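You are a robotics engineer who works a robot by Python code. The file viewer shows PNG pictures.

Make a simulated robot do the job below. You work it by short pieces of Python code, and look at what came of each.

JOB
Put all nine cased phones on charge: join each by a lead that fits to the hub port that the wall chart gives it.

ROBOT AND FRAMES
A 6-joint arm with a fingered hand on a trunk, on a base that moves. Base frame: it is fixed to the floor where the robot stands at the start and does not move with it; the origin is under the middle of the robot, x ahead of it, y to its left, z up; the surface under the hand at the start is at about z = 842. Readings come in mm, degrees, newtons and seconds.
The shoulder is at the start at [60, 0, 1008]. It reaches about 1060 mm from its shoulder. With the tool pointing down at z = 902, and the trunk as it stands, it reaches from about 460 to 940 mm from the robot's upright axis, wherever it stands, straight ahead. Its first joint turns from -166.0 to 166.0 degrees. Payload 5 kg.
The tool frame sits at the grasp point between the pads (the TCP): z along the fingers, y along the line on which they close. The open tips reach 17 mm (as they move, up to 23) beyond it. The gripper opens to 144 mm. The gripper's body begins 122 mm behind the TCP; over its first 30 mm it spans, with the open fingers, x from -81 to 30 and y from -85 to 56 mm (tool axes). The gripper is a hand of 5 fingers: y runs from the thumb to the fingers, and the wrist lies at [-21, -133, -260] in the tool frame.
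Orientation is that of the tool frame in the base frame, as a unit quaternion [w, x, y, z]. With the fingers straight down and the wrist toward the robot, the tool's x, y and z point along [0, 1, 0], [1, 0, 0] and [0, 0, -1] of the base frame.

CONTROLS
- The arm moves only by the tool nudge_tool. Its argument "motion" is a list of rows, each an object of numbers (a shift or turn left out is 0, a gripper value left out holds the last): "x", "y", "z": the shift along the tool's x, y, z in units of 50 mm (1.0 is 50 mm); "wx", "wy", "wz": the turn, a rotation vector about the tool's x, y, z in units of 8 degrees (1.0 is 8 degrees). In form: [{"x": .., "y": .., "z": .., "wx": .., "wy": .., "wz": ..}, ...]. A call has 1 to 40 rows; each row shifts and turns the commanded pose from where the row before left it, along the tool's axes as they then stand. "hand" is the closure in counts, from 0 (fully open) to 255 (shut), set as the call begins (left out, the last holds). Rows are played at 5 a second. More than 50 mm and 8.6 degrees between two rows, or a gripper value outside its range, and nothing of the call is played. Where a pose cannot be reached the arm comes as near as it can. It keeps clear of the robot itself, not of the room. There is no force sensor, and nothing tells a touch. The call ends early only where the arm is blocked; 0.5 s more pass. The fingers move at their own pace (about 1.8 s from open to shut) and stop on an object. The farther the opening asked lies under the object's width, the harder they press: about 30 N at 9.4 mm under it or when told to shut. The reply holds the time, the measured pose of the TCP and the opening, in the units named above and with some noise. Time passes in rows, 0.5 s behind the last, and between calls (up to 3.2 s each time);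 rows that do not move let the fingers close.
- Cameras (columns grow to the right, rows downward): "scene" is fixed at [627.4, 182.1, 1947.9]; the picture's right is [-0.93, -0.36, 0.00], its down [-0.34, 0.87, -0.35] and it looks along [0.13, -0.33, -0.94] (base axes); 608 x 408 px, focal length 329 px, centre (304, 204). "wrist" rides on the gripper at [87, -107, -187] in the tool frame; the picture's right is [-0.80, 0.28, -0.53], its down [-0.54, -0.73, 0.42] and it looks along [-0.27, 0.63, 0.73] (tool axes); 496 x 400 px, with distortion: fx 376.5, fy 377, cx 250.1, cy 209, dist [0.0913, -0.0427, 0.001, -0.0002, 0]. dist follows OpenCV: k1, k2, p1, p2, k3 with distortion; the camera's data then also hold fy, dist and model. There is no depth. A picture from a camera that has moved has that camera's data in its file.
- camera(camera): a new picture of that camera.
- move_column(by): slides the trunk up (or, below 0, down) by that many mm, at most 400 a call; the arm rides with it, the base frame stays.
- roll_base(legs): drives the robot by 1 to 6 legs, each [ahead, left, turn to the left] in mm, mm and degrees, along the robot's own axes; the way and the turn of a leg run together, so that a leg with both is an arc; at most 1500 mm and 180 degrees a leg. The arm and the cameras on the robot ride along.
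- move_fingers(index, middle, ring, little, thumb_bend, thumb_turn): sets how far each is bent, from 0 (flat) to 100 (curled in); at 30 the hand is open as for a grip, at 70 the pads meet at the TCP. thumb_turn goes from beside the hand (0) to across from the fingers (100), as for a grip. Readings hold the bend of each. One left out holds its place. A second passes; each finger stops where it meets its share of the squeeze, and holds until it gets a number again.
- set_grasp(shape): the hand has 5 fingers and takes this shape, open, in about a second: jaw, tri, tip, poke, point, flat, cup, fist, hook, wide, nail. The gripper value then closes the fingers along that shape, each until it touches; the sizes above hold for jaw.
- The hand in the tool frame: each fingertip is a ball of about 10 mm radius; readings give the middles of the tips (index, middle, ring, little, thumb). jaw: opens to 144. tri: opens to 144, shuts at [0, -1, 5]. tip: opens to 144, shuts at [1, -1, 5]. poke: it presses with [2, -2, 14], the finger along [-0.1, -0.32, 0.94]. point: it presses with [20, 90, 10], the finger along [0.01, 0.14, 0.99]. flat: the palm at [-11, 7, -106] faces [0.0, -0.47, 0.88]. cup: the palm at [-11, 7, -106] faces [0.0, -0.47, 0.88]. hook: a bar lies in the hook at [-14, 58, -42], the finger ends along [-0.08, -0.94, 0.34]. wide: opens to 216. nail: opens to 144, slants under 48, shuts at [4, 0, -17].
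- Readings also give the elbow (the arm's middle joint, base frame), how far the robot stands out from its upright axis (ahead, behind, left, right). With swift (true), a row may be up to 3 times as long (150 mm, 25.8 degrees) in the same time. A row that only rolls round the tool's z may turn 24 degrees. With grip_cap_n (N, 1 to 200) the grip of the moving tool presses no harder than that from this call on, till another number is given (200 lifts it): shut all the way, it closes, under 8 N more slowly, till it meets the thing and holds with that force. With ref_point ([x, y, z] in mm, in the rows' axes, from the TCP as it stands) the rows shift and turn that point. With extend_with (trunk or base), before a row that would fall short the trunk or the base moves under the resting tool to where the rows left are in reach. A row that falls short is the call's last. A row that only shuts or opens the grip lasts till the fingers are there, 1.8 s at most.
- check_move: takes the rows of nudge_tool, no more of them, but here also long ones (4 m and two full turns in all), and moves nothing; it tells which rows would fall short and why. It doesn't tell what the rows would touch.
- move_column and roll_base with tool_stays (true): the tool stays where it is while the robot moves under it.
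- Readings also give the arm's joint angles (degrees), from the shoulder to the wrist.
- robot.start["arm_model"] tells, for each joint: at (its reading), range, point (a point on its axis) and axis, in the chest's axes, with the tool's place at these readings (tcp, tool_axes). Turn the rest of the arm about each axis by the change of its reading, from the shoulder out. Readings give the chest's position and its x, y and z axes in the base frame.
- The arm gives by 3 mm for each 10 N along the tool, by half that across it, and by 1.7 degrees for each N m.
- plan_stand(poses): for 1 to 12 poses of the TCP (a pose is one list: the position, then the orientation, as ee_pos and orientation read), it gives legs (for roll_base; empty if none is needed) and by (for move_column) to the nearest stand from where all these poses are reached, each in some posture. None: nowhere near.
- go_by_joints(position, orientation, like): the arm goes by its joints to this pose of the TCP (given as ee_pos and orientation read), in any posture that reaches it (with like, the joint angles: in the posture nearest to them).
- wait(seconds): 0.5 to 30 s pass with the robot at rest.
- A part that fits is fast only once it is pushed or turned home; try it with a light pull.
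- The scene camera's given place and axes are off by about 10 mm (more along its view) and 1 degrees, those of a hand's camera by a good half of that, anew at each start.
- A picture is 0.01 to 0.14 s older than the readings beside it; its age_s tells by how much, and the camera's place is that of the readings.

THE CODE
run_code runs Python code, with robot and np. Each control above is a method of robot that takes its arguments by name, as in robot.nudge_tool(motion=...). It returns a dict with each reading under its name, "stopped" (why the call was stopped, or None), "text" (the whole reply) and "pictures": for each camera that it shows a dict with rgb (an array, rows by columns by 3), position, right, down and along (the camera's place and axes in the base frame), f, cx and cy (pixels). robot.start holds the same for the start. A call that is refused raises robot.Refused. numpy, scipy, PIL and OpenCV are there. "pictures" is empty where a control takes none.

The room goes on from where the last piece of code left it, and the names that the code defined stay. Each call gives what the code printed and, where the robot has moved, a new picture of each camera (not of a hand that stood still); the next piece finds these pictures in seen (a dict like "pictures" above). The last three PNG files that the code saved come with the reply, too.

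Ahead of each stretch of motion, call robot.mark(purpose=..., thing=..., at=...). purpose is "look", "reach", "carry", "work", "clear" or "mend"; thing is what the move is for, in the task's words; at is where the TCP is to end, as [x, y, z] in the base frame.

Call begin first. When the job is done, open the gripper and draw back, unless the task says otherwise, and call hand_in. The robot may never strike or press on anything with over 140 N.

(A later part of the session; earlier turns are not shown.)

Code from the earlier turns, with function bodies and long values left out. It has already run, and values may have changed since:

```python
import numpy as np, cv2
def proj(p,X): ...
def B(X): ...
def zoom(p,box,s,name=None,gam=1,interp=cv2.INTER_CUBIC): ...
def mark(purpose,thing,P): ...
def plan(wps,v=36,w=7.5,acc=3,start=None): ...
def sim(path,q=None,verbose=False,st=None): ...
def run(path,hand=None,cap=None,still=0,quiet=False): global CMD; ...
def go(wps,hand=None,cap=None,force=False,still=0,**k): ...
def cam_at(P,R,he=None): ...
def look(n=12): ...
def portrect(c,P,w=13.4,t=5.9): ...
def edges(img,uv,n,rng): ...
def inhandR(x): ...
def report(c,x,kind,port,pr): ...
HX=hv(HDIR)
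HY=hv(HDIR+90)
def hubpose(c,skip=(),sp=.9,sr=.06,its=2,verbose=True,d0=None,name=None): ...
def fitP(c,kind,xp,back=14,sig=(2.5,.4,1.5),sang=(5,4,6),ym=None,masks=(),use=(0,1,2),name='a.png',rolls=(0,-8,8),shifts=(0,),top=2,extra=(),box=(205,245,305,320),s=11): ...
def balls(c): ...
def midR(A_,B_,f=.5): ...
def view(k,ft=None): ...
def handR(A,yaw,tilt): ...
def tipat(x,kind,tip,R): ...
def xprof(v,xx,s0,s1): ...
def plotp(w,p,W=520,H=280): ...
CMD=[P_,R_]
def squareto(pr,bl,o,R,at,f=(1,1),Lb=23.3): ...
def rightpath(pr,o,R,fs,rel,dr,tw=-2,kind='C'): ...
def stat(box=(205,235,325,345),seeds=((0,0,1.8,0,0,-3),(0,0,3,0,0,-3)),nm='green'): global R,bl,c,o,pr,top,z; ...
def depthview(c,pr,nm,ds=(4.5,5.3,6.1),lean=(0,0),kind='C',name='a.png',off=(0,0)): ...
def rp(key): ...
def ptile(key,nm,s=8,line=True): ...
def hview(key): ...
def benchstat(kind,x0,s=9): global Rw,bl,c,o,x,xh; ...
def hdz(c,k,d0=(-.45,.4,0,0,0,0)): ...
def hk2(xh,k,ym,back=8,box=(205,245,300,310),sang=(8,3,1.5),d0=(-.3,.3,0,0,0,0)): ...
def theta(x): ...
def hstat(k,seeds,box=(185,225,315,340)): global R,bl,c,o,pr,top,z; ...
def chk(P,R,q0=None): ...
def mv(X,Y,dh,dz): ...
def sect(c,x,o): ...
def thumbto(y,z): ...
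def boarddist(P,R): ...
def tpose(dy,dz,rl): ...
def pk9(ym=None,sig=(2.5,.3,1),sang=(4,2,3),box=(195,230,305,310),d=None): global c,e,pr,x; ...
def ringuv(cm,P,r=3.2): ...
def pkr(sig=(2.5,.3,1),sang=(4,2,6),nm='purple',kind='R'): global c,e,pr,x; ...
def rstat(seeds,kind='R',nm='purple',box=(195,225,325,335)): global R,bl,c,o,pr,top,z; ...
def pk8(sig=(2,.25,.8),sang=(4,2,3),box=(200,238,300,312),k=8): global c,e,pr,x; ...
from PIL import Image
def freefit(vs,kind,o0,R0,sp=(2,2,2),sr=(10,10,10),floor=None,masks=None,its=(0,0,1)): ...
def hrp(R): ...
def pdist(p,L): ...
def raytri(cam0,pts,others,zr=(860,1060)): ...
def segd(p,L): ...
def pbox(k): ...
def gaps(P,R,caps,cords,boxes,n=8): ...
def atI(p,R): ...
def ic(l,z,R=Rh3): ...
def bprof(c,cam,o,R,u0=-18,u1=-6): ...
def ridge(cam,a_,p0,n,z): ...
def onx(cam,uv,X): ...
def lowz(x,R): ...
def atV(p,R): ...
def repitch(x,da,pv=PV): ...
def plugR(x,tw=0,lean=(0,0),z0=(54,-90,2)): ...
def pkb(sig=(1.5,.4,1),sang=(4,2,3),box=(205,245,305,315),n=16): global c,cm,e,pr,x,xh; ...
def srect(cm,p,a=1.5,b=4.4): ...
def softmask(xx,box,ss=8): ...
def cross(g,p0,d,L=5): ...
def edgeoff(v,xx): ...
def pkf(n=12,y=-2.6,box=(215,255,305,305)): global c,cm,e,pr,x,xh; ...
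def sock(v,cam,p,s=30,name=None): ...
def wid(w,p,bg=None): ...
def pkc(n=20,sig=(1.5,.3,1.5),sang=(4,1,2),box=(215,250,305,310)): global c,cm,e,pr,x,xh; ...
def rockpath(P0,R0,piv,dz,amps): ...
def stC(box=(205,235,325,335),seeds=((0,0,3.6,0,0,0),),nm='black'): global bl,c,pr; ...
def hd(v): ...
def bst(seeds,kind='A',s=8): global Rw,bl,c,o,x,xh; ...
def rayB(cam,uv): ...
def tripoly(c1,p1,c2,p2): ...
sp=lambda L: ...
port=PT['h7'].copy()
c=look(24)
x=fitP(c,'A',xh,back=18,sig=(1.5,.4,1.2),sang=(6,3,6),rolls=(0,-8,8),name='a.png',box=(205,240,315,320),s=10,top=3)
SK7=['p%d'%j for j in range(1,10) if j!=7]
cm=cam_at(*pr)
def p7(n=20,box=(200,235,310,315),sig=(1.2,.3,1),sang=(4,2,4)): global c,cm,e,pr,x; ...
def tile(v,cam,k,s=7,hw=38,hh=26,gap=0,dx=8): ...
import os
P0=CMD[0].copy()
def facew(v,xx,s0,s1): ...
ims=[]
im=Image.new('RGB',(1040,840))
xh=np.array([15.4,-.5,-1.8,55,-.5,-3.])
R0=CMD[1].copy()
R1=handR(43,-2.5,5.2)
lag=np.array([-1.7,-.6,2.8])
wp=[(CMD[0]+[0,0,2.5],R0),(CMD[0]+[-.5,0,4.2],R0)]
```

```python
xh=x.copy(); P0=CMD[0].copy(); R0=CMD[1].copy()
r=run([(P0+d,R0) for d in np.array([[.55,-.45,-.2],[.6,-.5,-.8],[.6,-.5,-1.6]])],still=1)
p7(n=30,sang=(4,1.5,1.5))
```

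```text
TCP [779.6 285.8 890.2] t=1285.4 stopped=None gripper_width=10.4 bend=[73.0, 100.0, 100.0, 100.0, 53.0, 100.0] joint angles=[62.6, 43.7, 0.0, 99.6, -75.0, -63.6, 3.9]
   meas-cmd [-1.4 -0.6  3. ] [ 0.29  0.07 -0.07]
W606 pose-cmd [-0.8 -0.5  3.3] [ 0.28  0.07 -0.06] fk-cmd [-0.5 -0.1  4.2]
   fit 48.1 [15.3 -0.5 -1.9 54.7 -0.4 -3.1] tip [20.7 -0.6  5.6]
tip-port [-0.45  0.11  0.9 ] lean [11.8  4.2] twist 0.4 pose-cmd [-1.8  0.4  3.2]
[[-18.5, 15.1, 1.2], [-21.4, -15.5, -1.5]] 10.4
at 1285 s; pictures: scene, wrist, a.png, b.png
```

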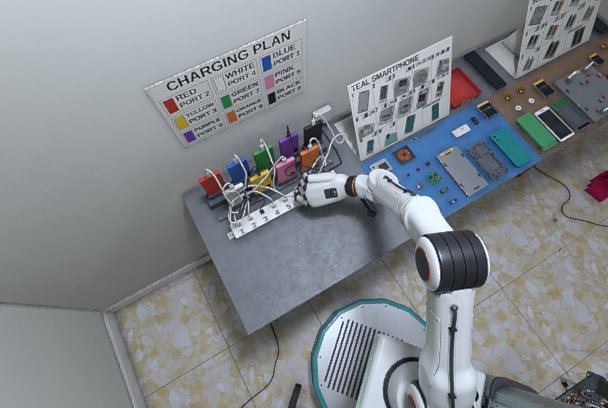

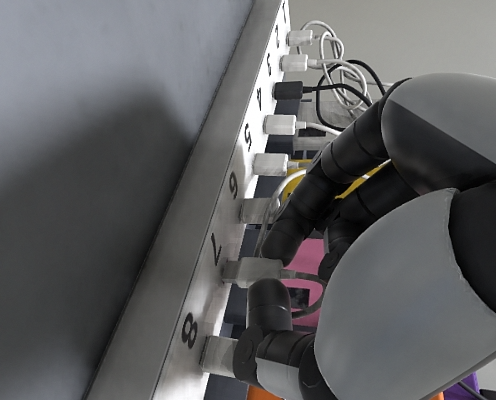

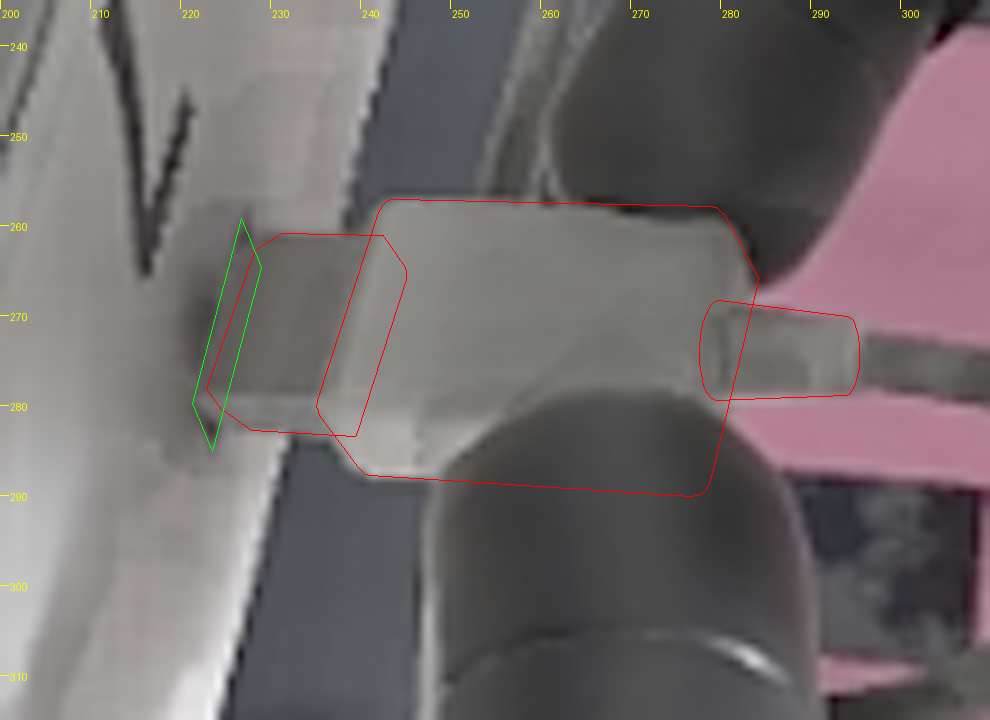

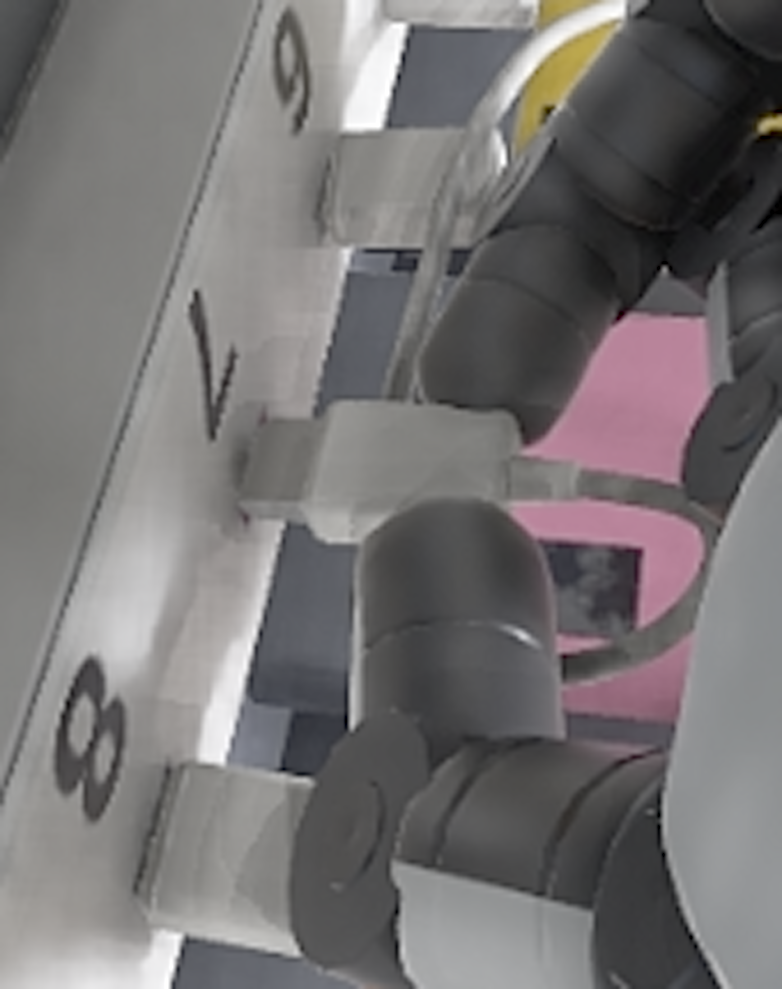

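```python
xh=x.copy(); P0=CMD[0].copy(); R0=CMD[1].copy()
r=run([(P0+d,R0) for d in np.array([[-.6,-.4,-.5],[-1.2,-.7,-1.1],[-1.8,-.8,-1.8],[-2.2,-.8,-2.6],[-2.4,-.8,-3.4]])],still=1)
p7(n=24,sang=(4,1.5,1.5))
```

```text
TCP [778.4 284.8 888.1] t=1286.7 stopped=None gripper_width=10.8 bend=[73.0, 100.0, 100.0, 100.0, 53.0, 100.0] joint angles=[62.9, 43.8, 0.0, 99.7, -74.9, -63.8, 3.7]
   meas-cmd [-0.2 -0.7  4.3] [ 0.23  0.06 -0.21]
W607 pose-cmd [-0.8 -1.1  5.1] [ 0.24  0.11 -0.17] fk-cmd [ 0.5 -1.8  6.4]
   fit 44.0 [14.4 -0.6 -2.2 56.8 -0.7 -3.2] tip [19.4 -0.7  5.5]
tip-port [-1.46 -1.73  0.79] lean [13.8  3.7] twist 0.3 pose-cmd [-1.1 -0.5  5.5]
[[-17.8, 15.6, 1.5], [-20.6, -15.4, -1.2]] 10.8
at 1287 s; pictures: scene, wrist, a.png, b.png
```

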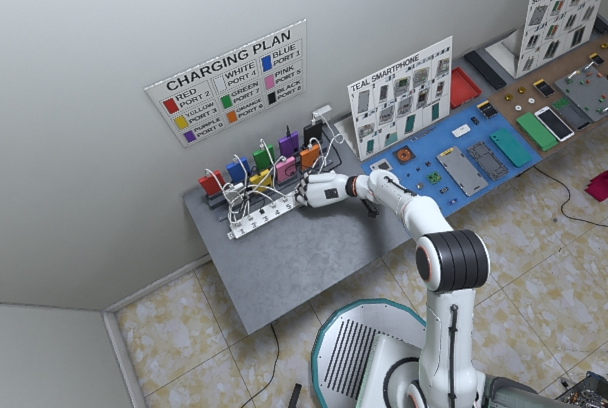

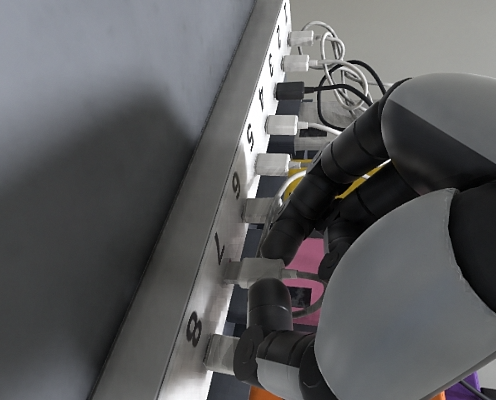

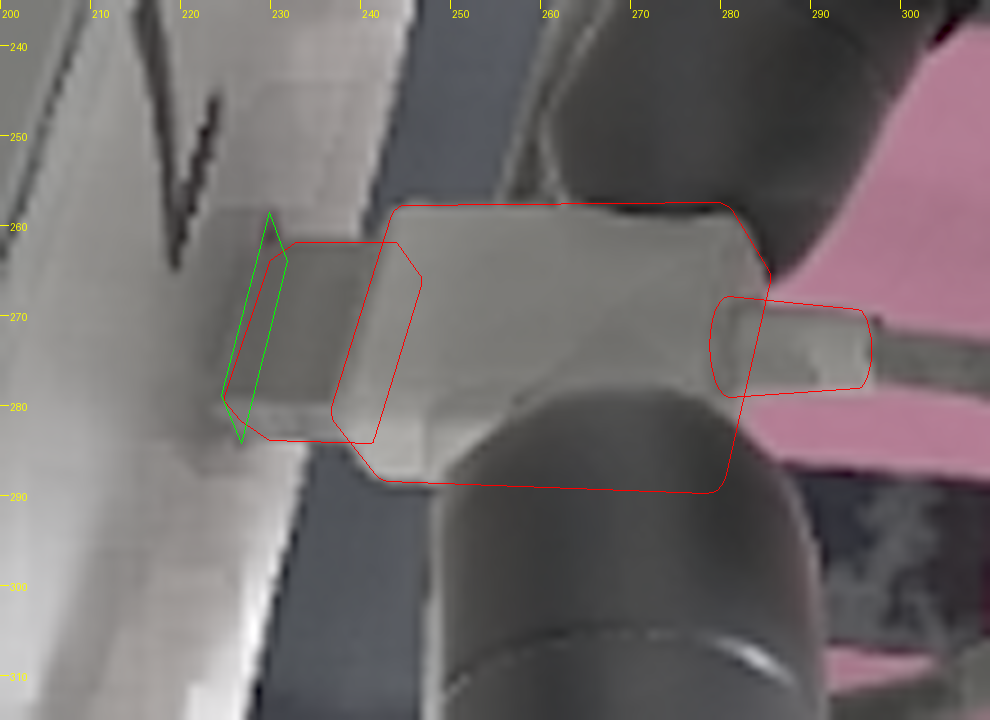

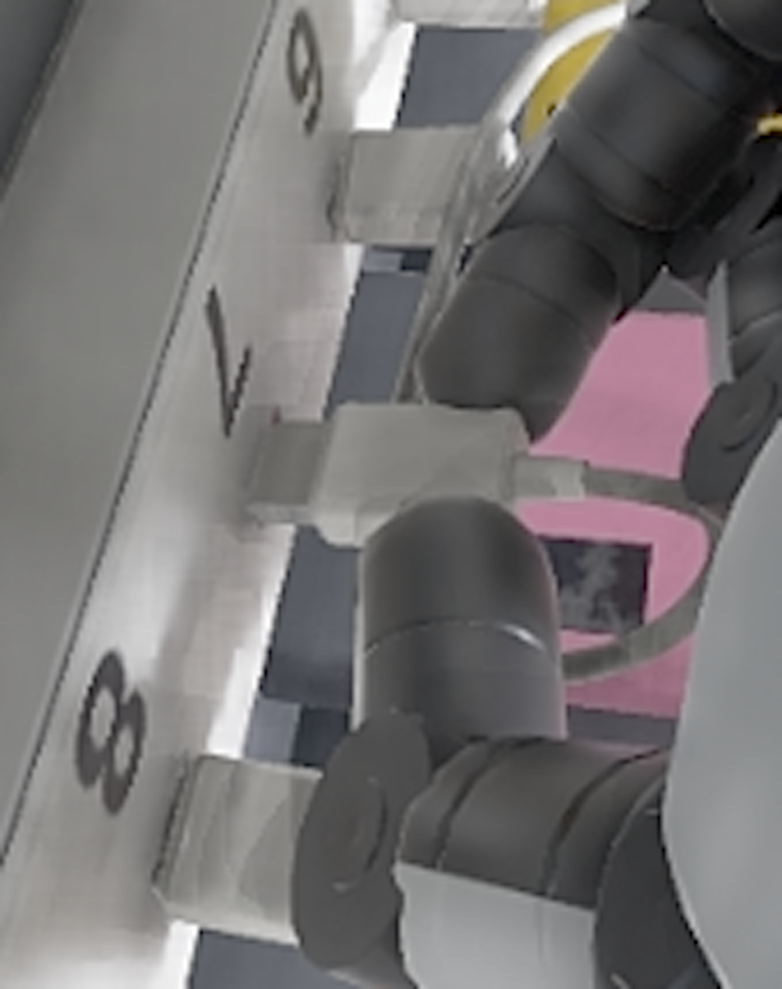

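```python
xh=np.array([15.7,-.6,-1.9,53.8,-.6,-3.]); R0=CMD[1].copy(); R1=handR(43,-3.5,3.3); lag=np.array([-1.7,-.3,2.8])
T_=lambda d,R=R1:(tipat(xh,'A',port+np.array(d),R)-lag,R)
mark('work','hub plug of the green phone\'s lead into port 7 (make room between plugs 6 and 8)',T_([-.3,0,2])[0])
wp=[(CMD[0]+[0,0,2.5],R0),T_([-1.5,-.8,2.3],midR(R0,R1,.5)),T_([0,0,2.2]),T_([2.5,0,1.9]),T_([5,0,1.6]),T_([7,0,1.4]),T_([8.5,0,1.3])]
r=run(wp,still=1)
p7(n=16,sang=(4,1.5,1.5))
def neigh(v,cam,name='c.png'):
    t1,t2=tile(v,cam,6),tile(v,cam,8); os.remove('t.png'); im=Image.new('RGB',(t1.size[0]*2,t1.size[1])); im.paste(t1,(0,0)); im.paste(t2,(t1.size[0],0)); im.save(name)
Rw=np.c_[[0,0,-1.],HY,np.cross([0,0,-1.],HY)]; neigh(c,cm)
```

```text
TCP [788.  286.9 892.1] t=1288.5 stopped=None gripper_width=10.9 bend=[73.0, 100.0, 100.0, 100.0, 53.0, 100.0] joint angles=[61.5, 43.1, 0.0, 99.5, -75.5, -60.1, 2.8]
   meas-cmd [-2.3 -0.6  3.8] [-0.08 -0.18 -0.06]
W608 pose-cmd [-2.7 -1.7  3.3] [-0.13 -0.13 -0.14] fk-cmd [-2.  -2.4  4.2]
   fit 56.2 [16.5 -0.9 -2.2 50.  -1.5 -2.9] tip [22.4 -1.1  4.8]
tip-port [ 5.49 -1.25  1.88] lean [7.2 1.1] twist -0.9 pose-cmd [-3.4 -1.3  3.9]
[[-19.2, 15.3, 0.9], [-20.1, -15.2, -1.9]] 10.9
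at 1289 s; pictures: scene, wrist, a.png, b.png, c.png
```

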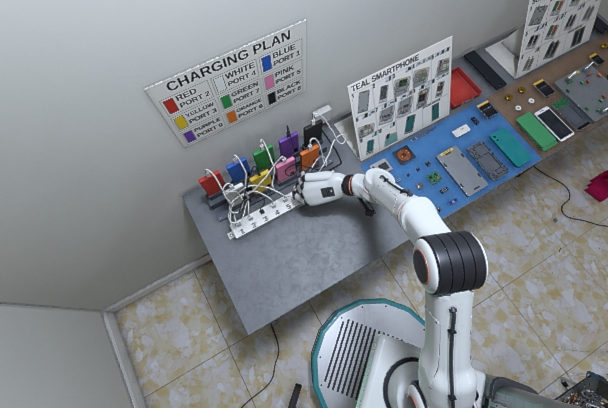

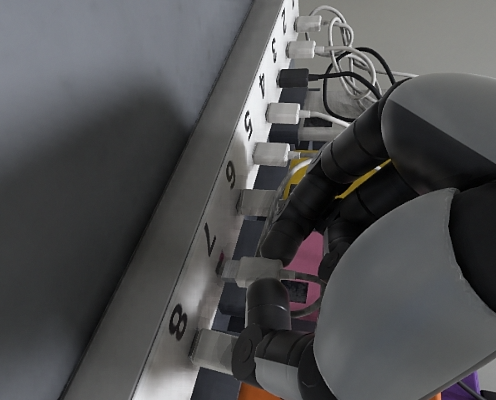

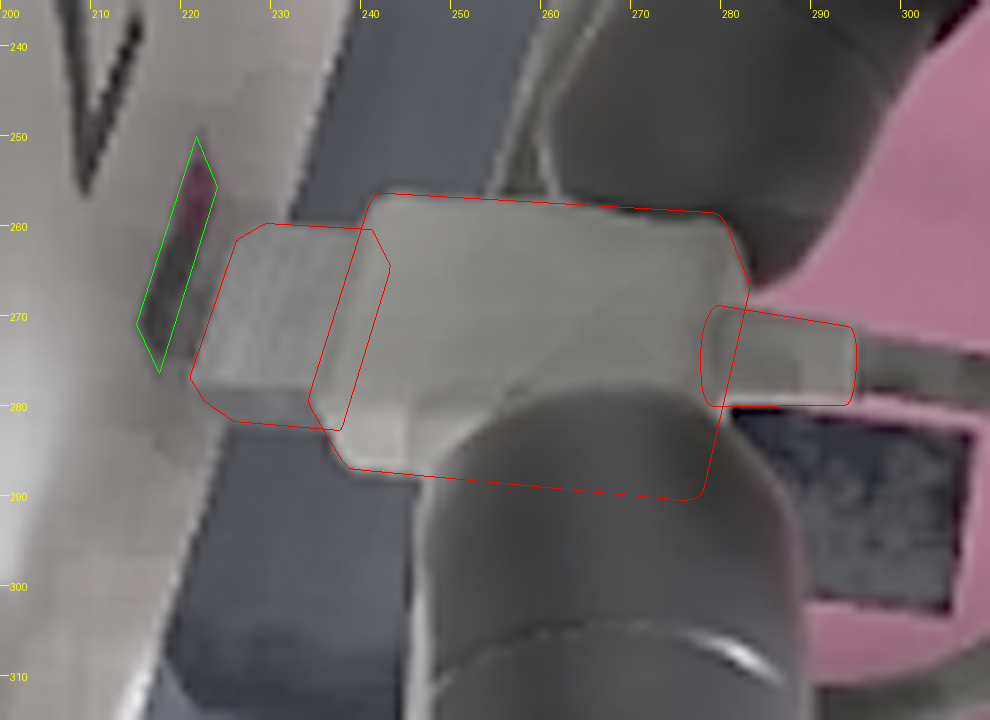

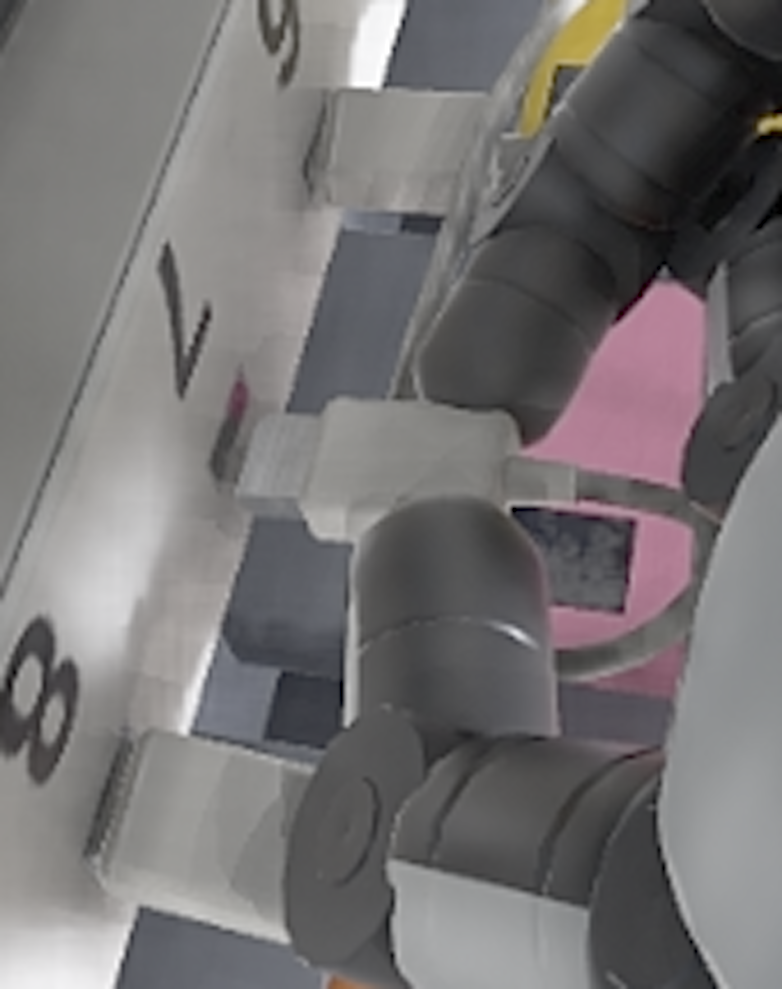

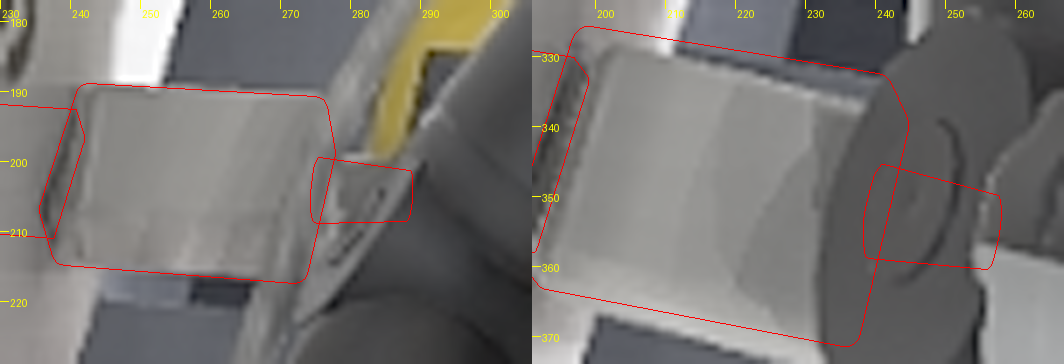

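```python
xh=np.array([16.1,-.75,-2.05,52,-1,-3.]); R1=handR(41.5,-3.2,3.3); lag=np.array([-1.7,-.8,2.8])
wp=[(CMD[0]+[-2,0,1.2],CMD[1]),(CMD[0]+[-5,0,1.8],CMD[1]),T_([.5,0,2.6],R1),T_([-.2,0,2.2],R1),T_([-.2,0,1.7],R1)]
r=run(wp,still=1)
p7(n=24,sang=(4,1.5,1.5)); neigh(c,cm)
```

```text
TCP [780.5 287.9 891.2] t=1290.5 stopped=None gripper_width=10.9 bend=[73.0, 100.0, 100.0, 100.0, 53.0, 100.0] joint angles=[61.9, 42.5, 0.0, 101.3, -73.9, -61.1, 0.2]
   meas-cmd [-1.3 -0.4  2. ] [-0.02  0.31  0.21]
W609 pose-cmd [-0.8 -1.3  2.3] [0.01 0.33 0.19] fk-cmd [-0.6 -1.7  3.9]
   fit 47.1 [16.1 -0.7 -2.1 52.4 -0.9 -2.8] tip [21.7 -0.8  5.2]
tip-port [0.11 0.25 1.94] lean [10.7  1.6] twist -0.5 pose-cmd [-1.3 -0.6  2.9]
[[-18.7, 15.7, 1.8], [-20.5, -15.1, -0.7]] 10.9
at 1291 s; pictures: scene, wrist, a.png, b.png, c.png
```

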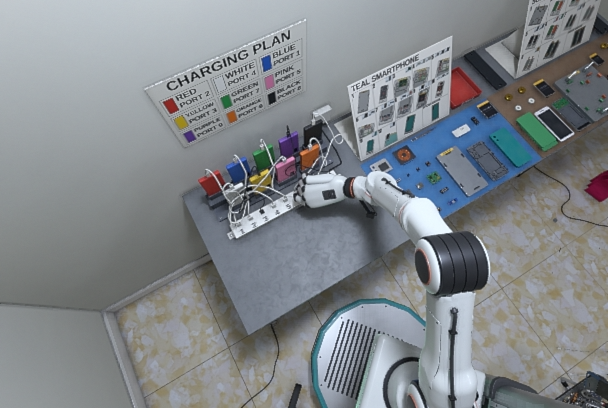

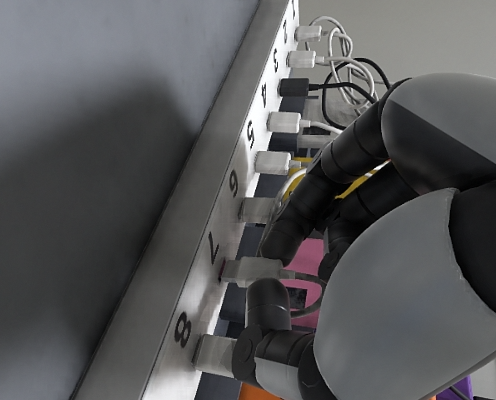

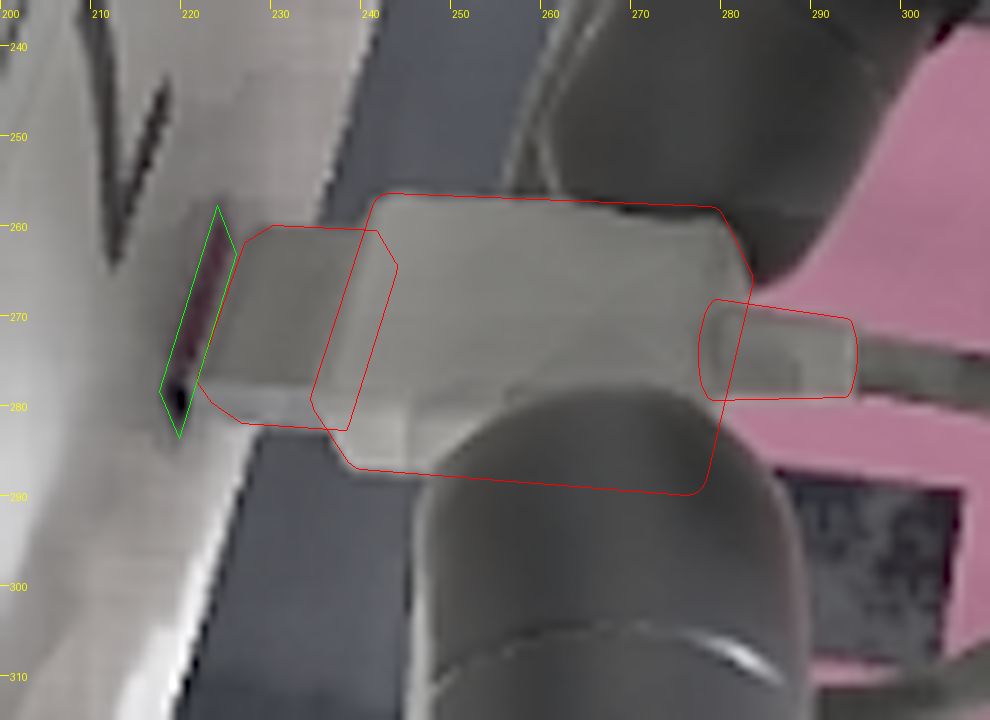

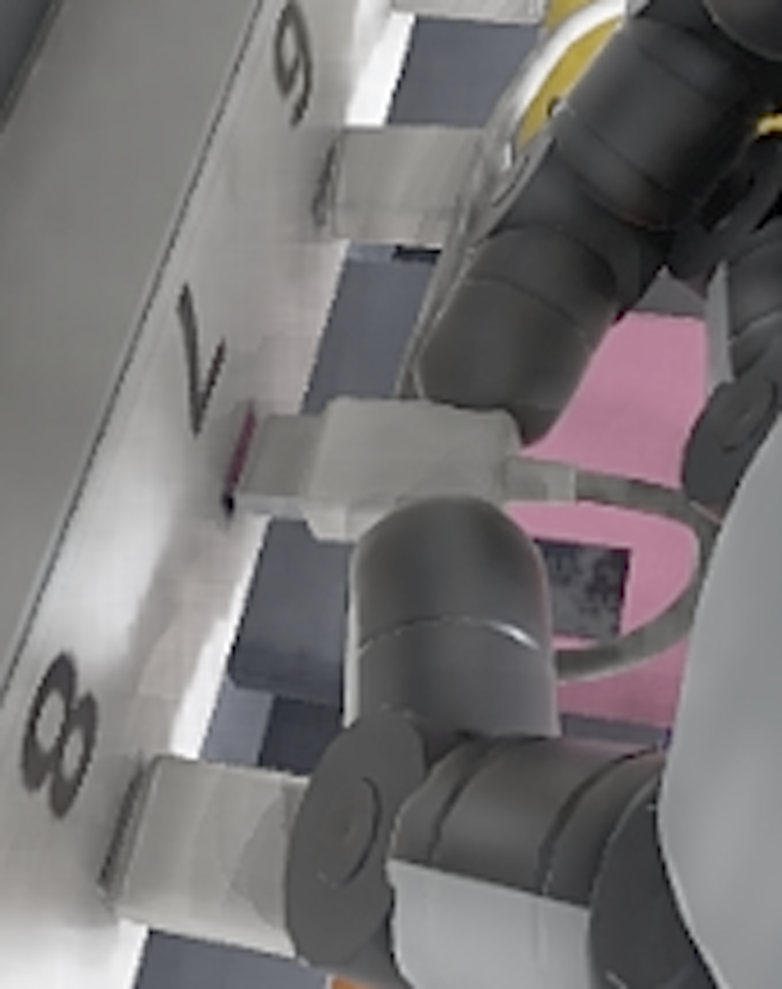

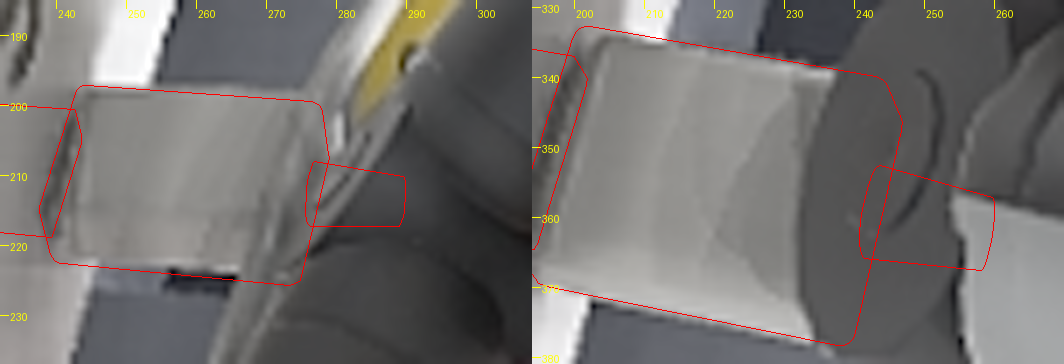

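```python
xh=x.copy(); P0=CMD[0].copy(); R0=CMD[1].copy()
mark('work','hub plug of the green phone\'s lead into port 7',P0+[0,0,-6])
r=run([(P0+d,R0) for d in np.array([[-.2,-.15,-.8],[-.3,-.25,-1.8],[-.3,-.25,-3],[-.3,-.25,-4.4],[-.3,-.25,-6]])],still=1)
p7(n=24,sang=(4,1.5,1.5)); neigh(c,cm)
```

```text
TCP [780.6 287.4 890.3] t=1291.8 stopped=None gripper_width=10.9 bend=[73.0, 100.0, 100.0, 100.0, 53.0, 100.0] joint angles=[62.1, 43.0, 0.0, 101.3, -73.0, -61.8, -0.5]
   meas-cmd [-0.8 -0.7  7.1] [ 0.33 -0.12  0.27]
W610 pose-cmd [-1.1 -1.4  7.4] [ 0.39 -0.13  0.25] fk-cmd [-0.4 -1.5  7.6]
   fit 45.8 [15.1 -0.8 -1.5 55.  -1.1 -2.9] tip [20.4 -0.9  6. ]
tip-port [ 0.87 -0.29  0.81] lean [13.6  1.6] twist -0.5 pose-cmd [-1.9 -0.8  7.4]
[[-18.4, 14.7, 1.2], [-20.3, -14.9, -0.7]] 10.9
at 1292 s; pictures: scene, wrist, a.png, b.png, c.png
```

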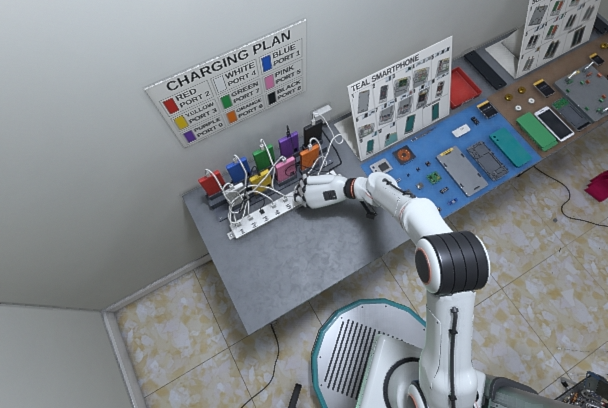

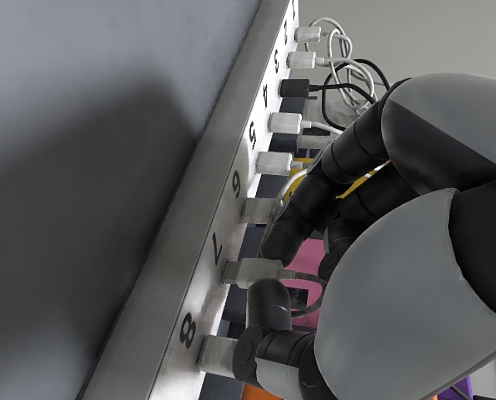

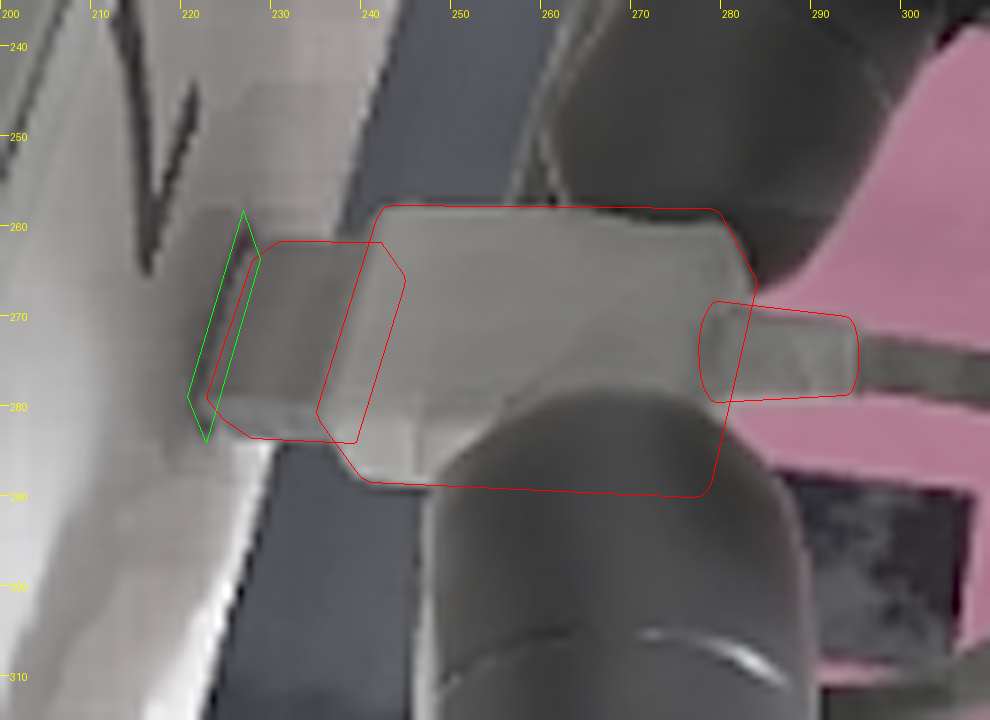

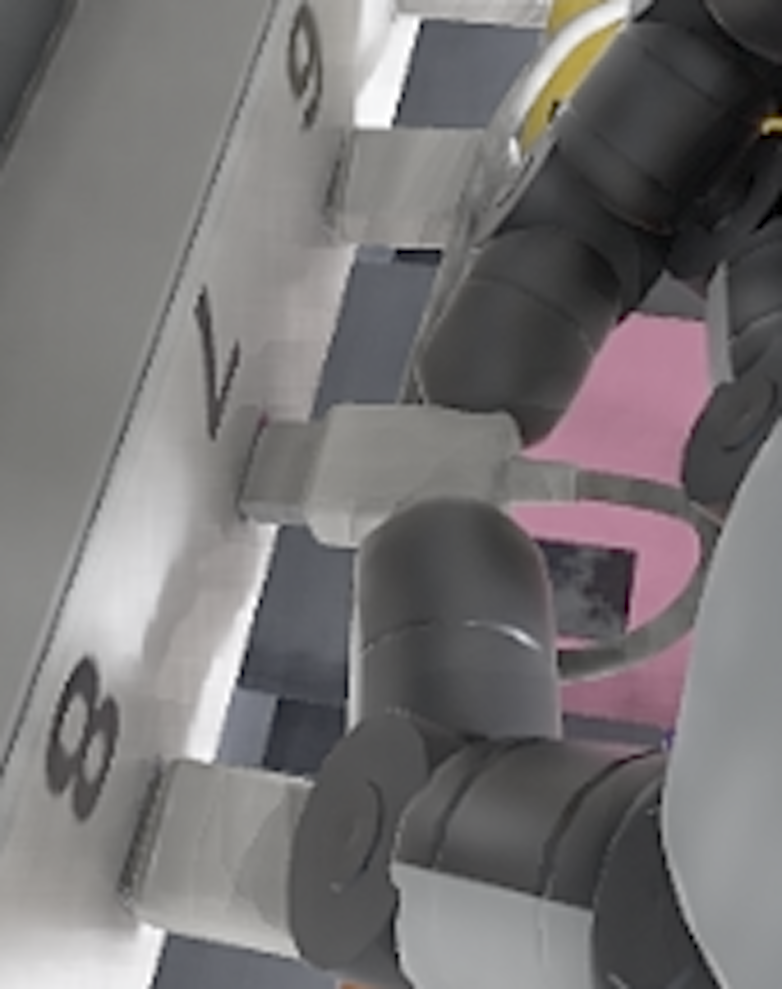

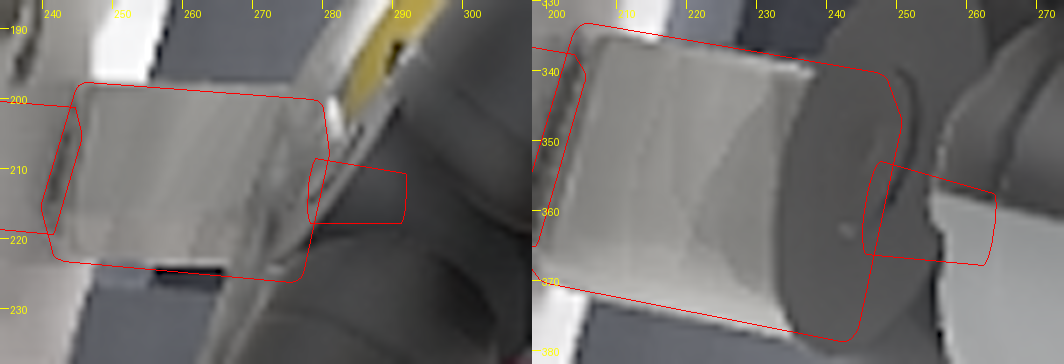

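```python
xh=np.array([16.1,-.75,-2.05,52.4,-1,-3.]); R0=CMD[1].copy(); lag=np.array([-1.4,-.6,2.8])
uvF=proj(cm,B(np.array([port+HX*d_+HY*y_ for d_,y_ in((-35.3,-25),(-35.3,25))]))); print(uvF)
Pp=port+HX*-35.3+np.outer(np.arange(-30,30,3.),HY); uv=proj(cm,B(Pp)); n=proj(cm,B(Pp+HX))-uv; sc=np.linalg.norm(n,axis=1); d_,g_=edges(c['f32'],uv,n/sc[:,None],3); print('front edge offset',np.median(d_/sc).round(1),np.median(g_).round(1))
Gb=xh[:3]-inhandR(xh)[:,0]*19.3
Ra=handR(41,-3,2.5); Rb=handR(25,-3,2.5)
G_=lambda d,R:(port+np.array(d)-R@Gb-lag,R)
wp=[(CMD[0]+[-1,0,4.5],R0),T_([-8,0,4],R0),T_([-30,0,5],Ra),T_([-42,0,2.5],Ra),T_([-42,0,-6],Ra)]
p1=plan(wp,v=12); sim(p1)
wp2=[G_([-44,-1,22],midR(Ra,Rb,.4)),G_([-40,-1,22],Rb)]
p2=plan(wp2,v=3,w=4,start=p1[-1]); sim(p1+p2); print(chk(*p2[-1]))
mark('work','hub plug of the green phone\'s lead (pivot it in the pinch against the hub\'s face)',p2[-1][0])
r=run(p1+p2,still=1)
c=look(20); pr=hubpose(c,skip=SK7,verbose=False,d0=(-.8,.8,0,0,0,0))
best=None
x=fitP(c,'A',np.r_[Gb+inhandR([0,0,0,33,-1,-3])[:,0]*19.3,33,-1,-3],back=19,sig=(1.5,.4,1.5),sang=(8,3,5),rolls=(0,),name='a.png',box=(195,230,315,320),s=9)
e=report(c,x,'A',port,pr); zoom(c,(120,150,360,400),4,name='b.png',gam=.6)
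```

```text
[[196.11 279.11]
 [224.5  197.3 ]]
front edge offset -1.9 1.3
  sim: rows 7 err 0.0 jump 2 margin 38 q5 61..62 clear 30 ('knuckle', 'hub') q [ 63.  40.   0. 109. -70. -62.  -7.]
  sim: rows 14 err 0.0 jump 5 margin 34 q5 61..74 clear 11 ('cam', 'table') q [ 65.  44.   0. 113. -50. -74. -29.]
(34, [65.0, 44.0, 0.0, 113.0, -50.0, -74.0, -29.0], [(11, ('cam', 'table')), (27, ('knuckle', 'hub')), (47, ('knuckle', 'table'))])
TCP [747.3 286.5 888.8] t=1295.4 stopped=None gripper_width=10.9 bend=[73.0, 100.0, 100.0, 100.0, 53.0, 100.0] joint angles=[64.9, 43.6, 0.0, 113.7, -51.0, -73.9, -28.8]
   meas-cmd [-1.5 -0.9  2.4] [0.   0.28 0.21]
W611 pose-cmd [-1.3 -0.6  2.1] [0.03 0.3  0.25] fk-cmd [-1.5 -0.9  3.1]
   fit 48.1 [20.9 -1.4 -8.5 28.9 -2.8 -3.3] tip [29.  -1.9 -4.1]
tip-port [-38.42  -1.38  -6.56] lean [ 3.5 -0.5] twist 0.4 pose-cmd [-1.3 -0.6  2.1]
at 1295 s; pictures: scene, wrist, a.png, b.png
```

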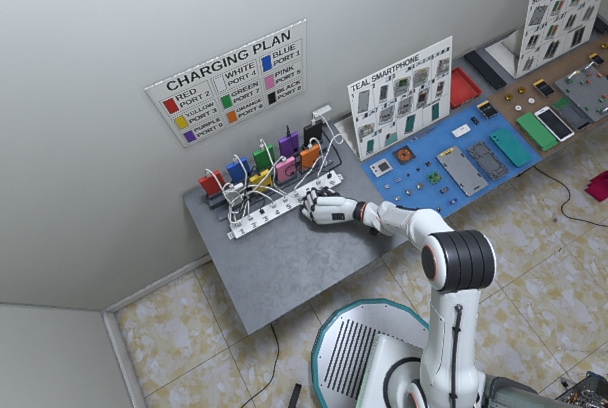

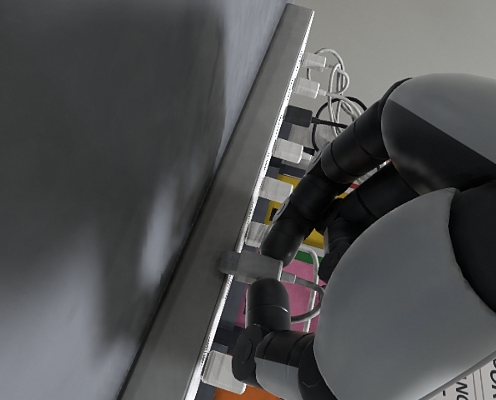

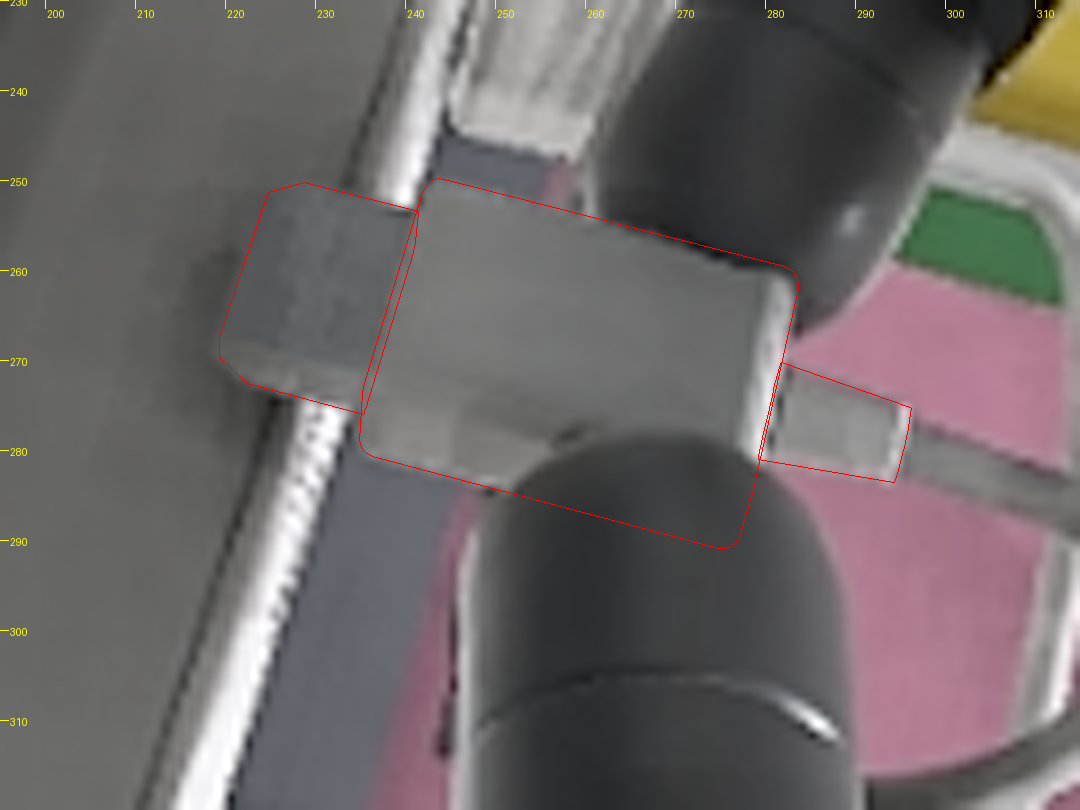

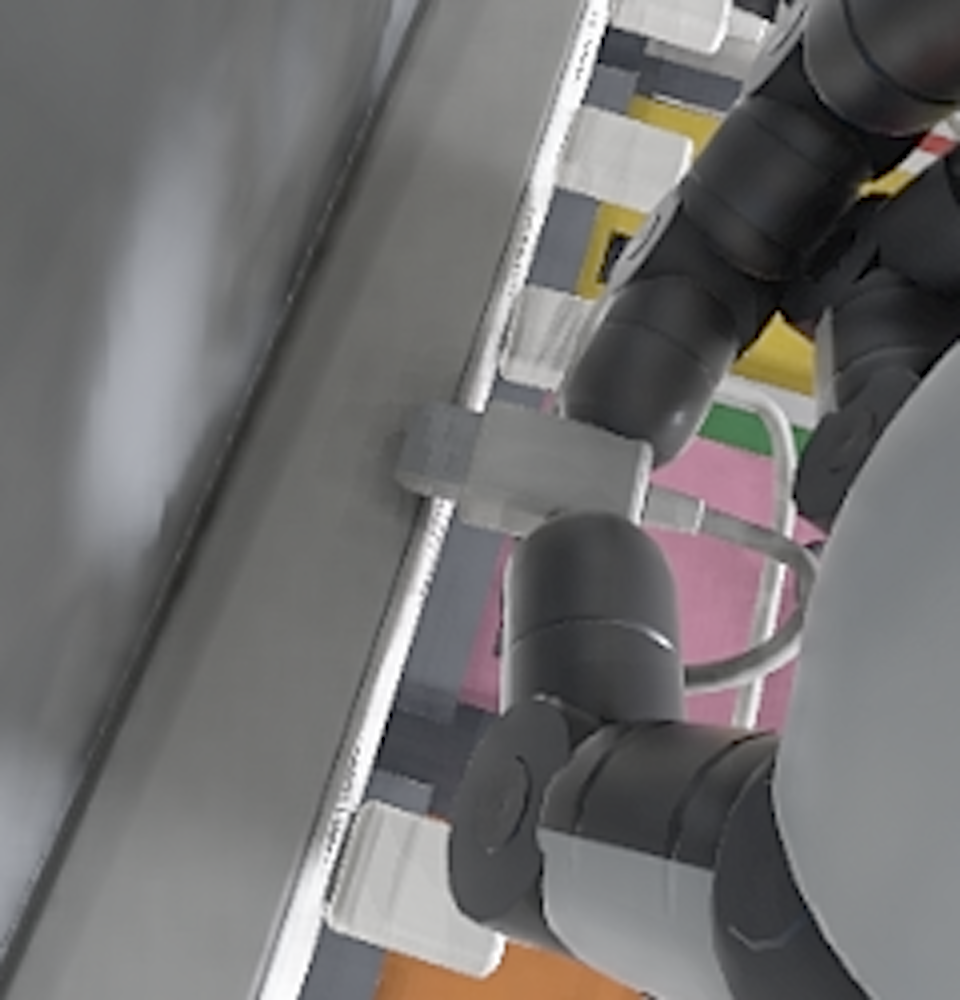

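```python
xh=x.copy(); xh[3]+=3; xh[:3]=Gb+inhandR(xh)[:,0]*19.3
Rb=handR(26,-3,2.5)
wp=[(CMD[0]+[-2.5,0,2],CMD[1]),(CMD[0]+[-2.5,0,10],CMD[1]),T_([-30,0,6],Rb),T_([-4,0,4.5],Rb),T_([-2.5,0,3.5],Rb)]
mark('carry','hub plug of the green phone\'s lead to port 7',wp[-1][0])
r=go(wp,v=10,still=1)
c=look(24); pr=hubpose(c,skip=SK7,d0=(-.8,.8,0,0,0,0)); cm=cam_at(*pr)
x=fitP(c,'A',xh,back=19,sig=(1.2,.3,1.2),sang=(8,3,4),rolls=(0,),name='a.png',box=(195,230,315,320),s=9,extra=[portrect(cm,port)])
e=report(c,x,'A',port,pr); zoom(c,(150,0,360,400),2.8,name='b.png',gam=.6); print([(inhandR(x).T@(b-x[:3])).round(1).tolist() for b in balls(c)])
```

```text
sim: rows 7 err 0.0 jump 2 margin 33 q5 70..74 clear 13 ('cam', 'table') q [ 63.  45.   0. 108. -53. -70. -25.]
TCP [782.8 287.7 899.1] t=1297.1 stopped=None gripper_width=10.9 bend=[73.0, 100.0, 100.0, 100.0, 53.0, 100.0] joint angles=[63.0, 44.6, 0.0, 108.1, -52.8, -71.1, -24.4]
   meas-cmd [-0.5 -1.1  3.2] [ 0.31 -0.33  0.06]
W612 pose-cmd [-1.  -1.6  3.4] [ 0.29 -0.3   0.12] fk-cmd [-1.  -0.6  4.2]
  hub pose [-1.08  1.02  0.53  0.07  0.   -0.  ] +- [0.31 0.22 0.07] [('d2', np.float64(0.66), [-0.0, -0.0]), ('d3', np.float64(0.81), [-0.0, -0.0]), ('d4', np.float64(0.84), [-0.0, -0.0]), ('d5', np.float64(0.84), [-0.1, 0.2]), ('d6', np.float64(0.71), [0.1, -0.0]), ('d7', np.float64(0.72), [-0.2, 0.9]), ('d8', np.float64(0.87), [-0.0, -0.0])]
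   fit 55.7 [19.5 -1.5 -5.9 37.  -3.2 -2.1] tip [26.8 -2.  -0.4]
tip-port [-0.58 -0.24  5.19] lean [11.1 -1.1] twist -1.4 pose-cmd [-2.1 -0.5  3.9]
[[-19.0, 15.4, 1.4], [-19.4, -14.7, -0.6]]
at 1297 s; pictures: scene, wrist, a.png, b.png
```

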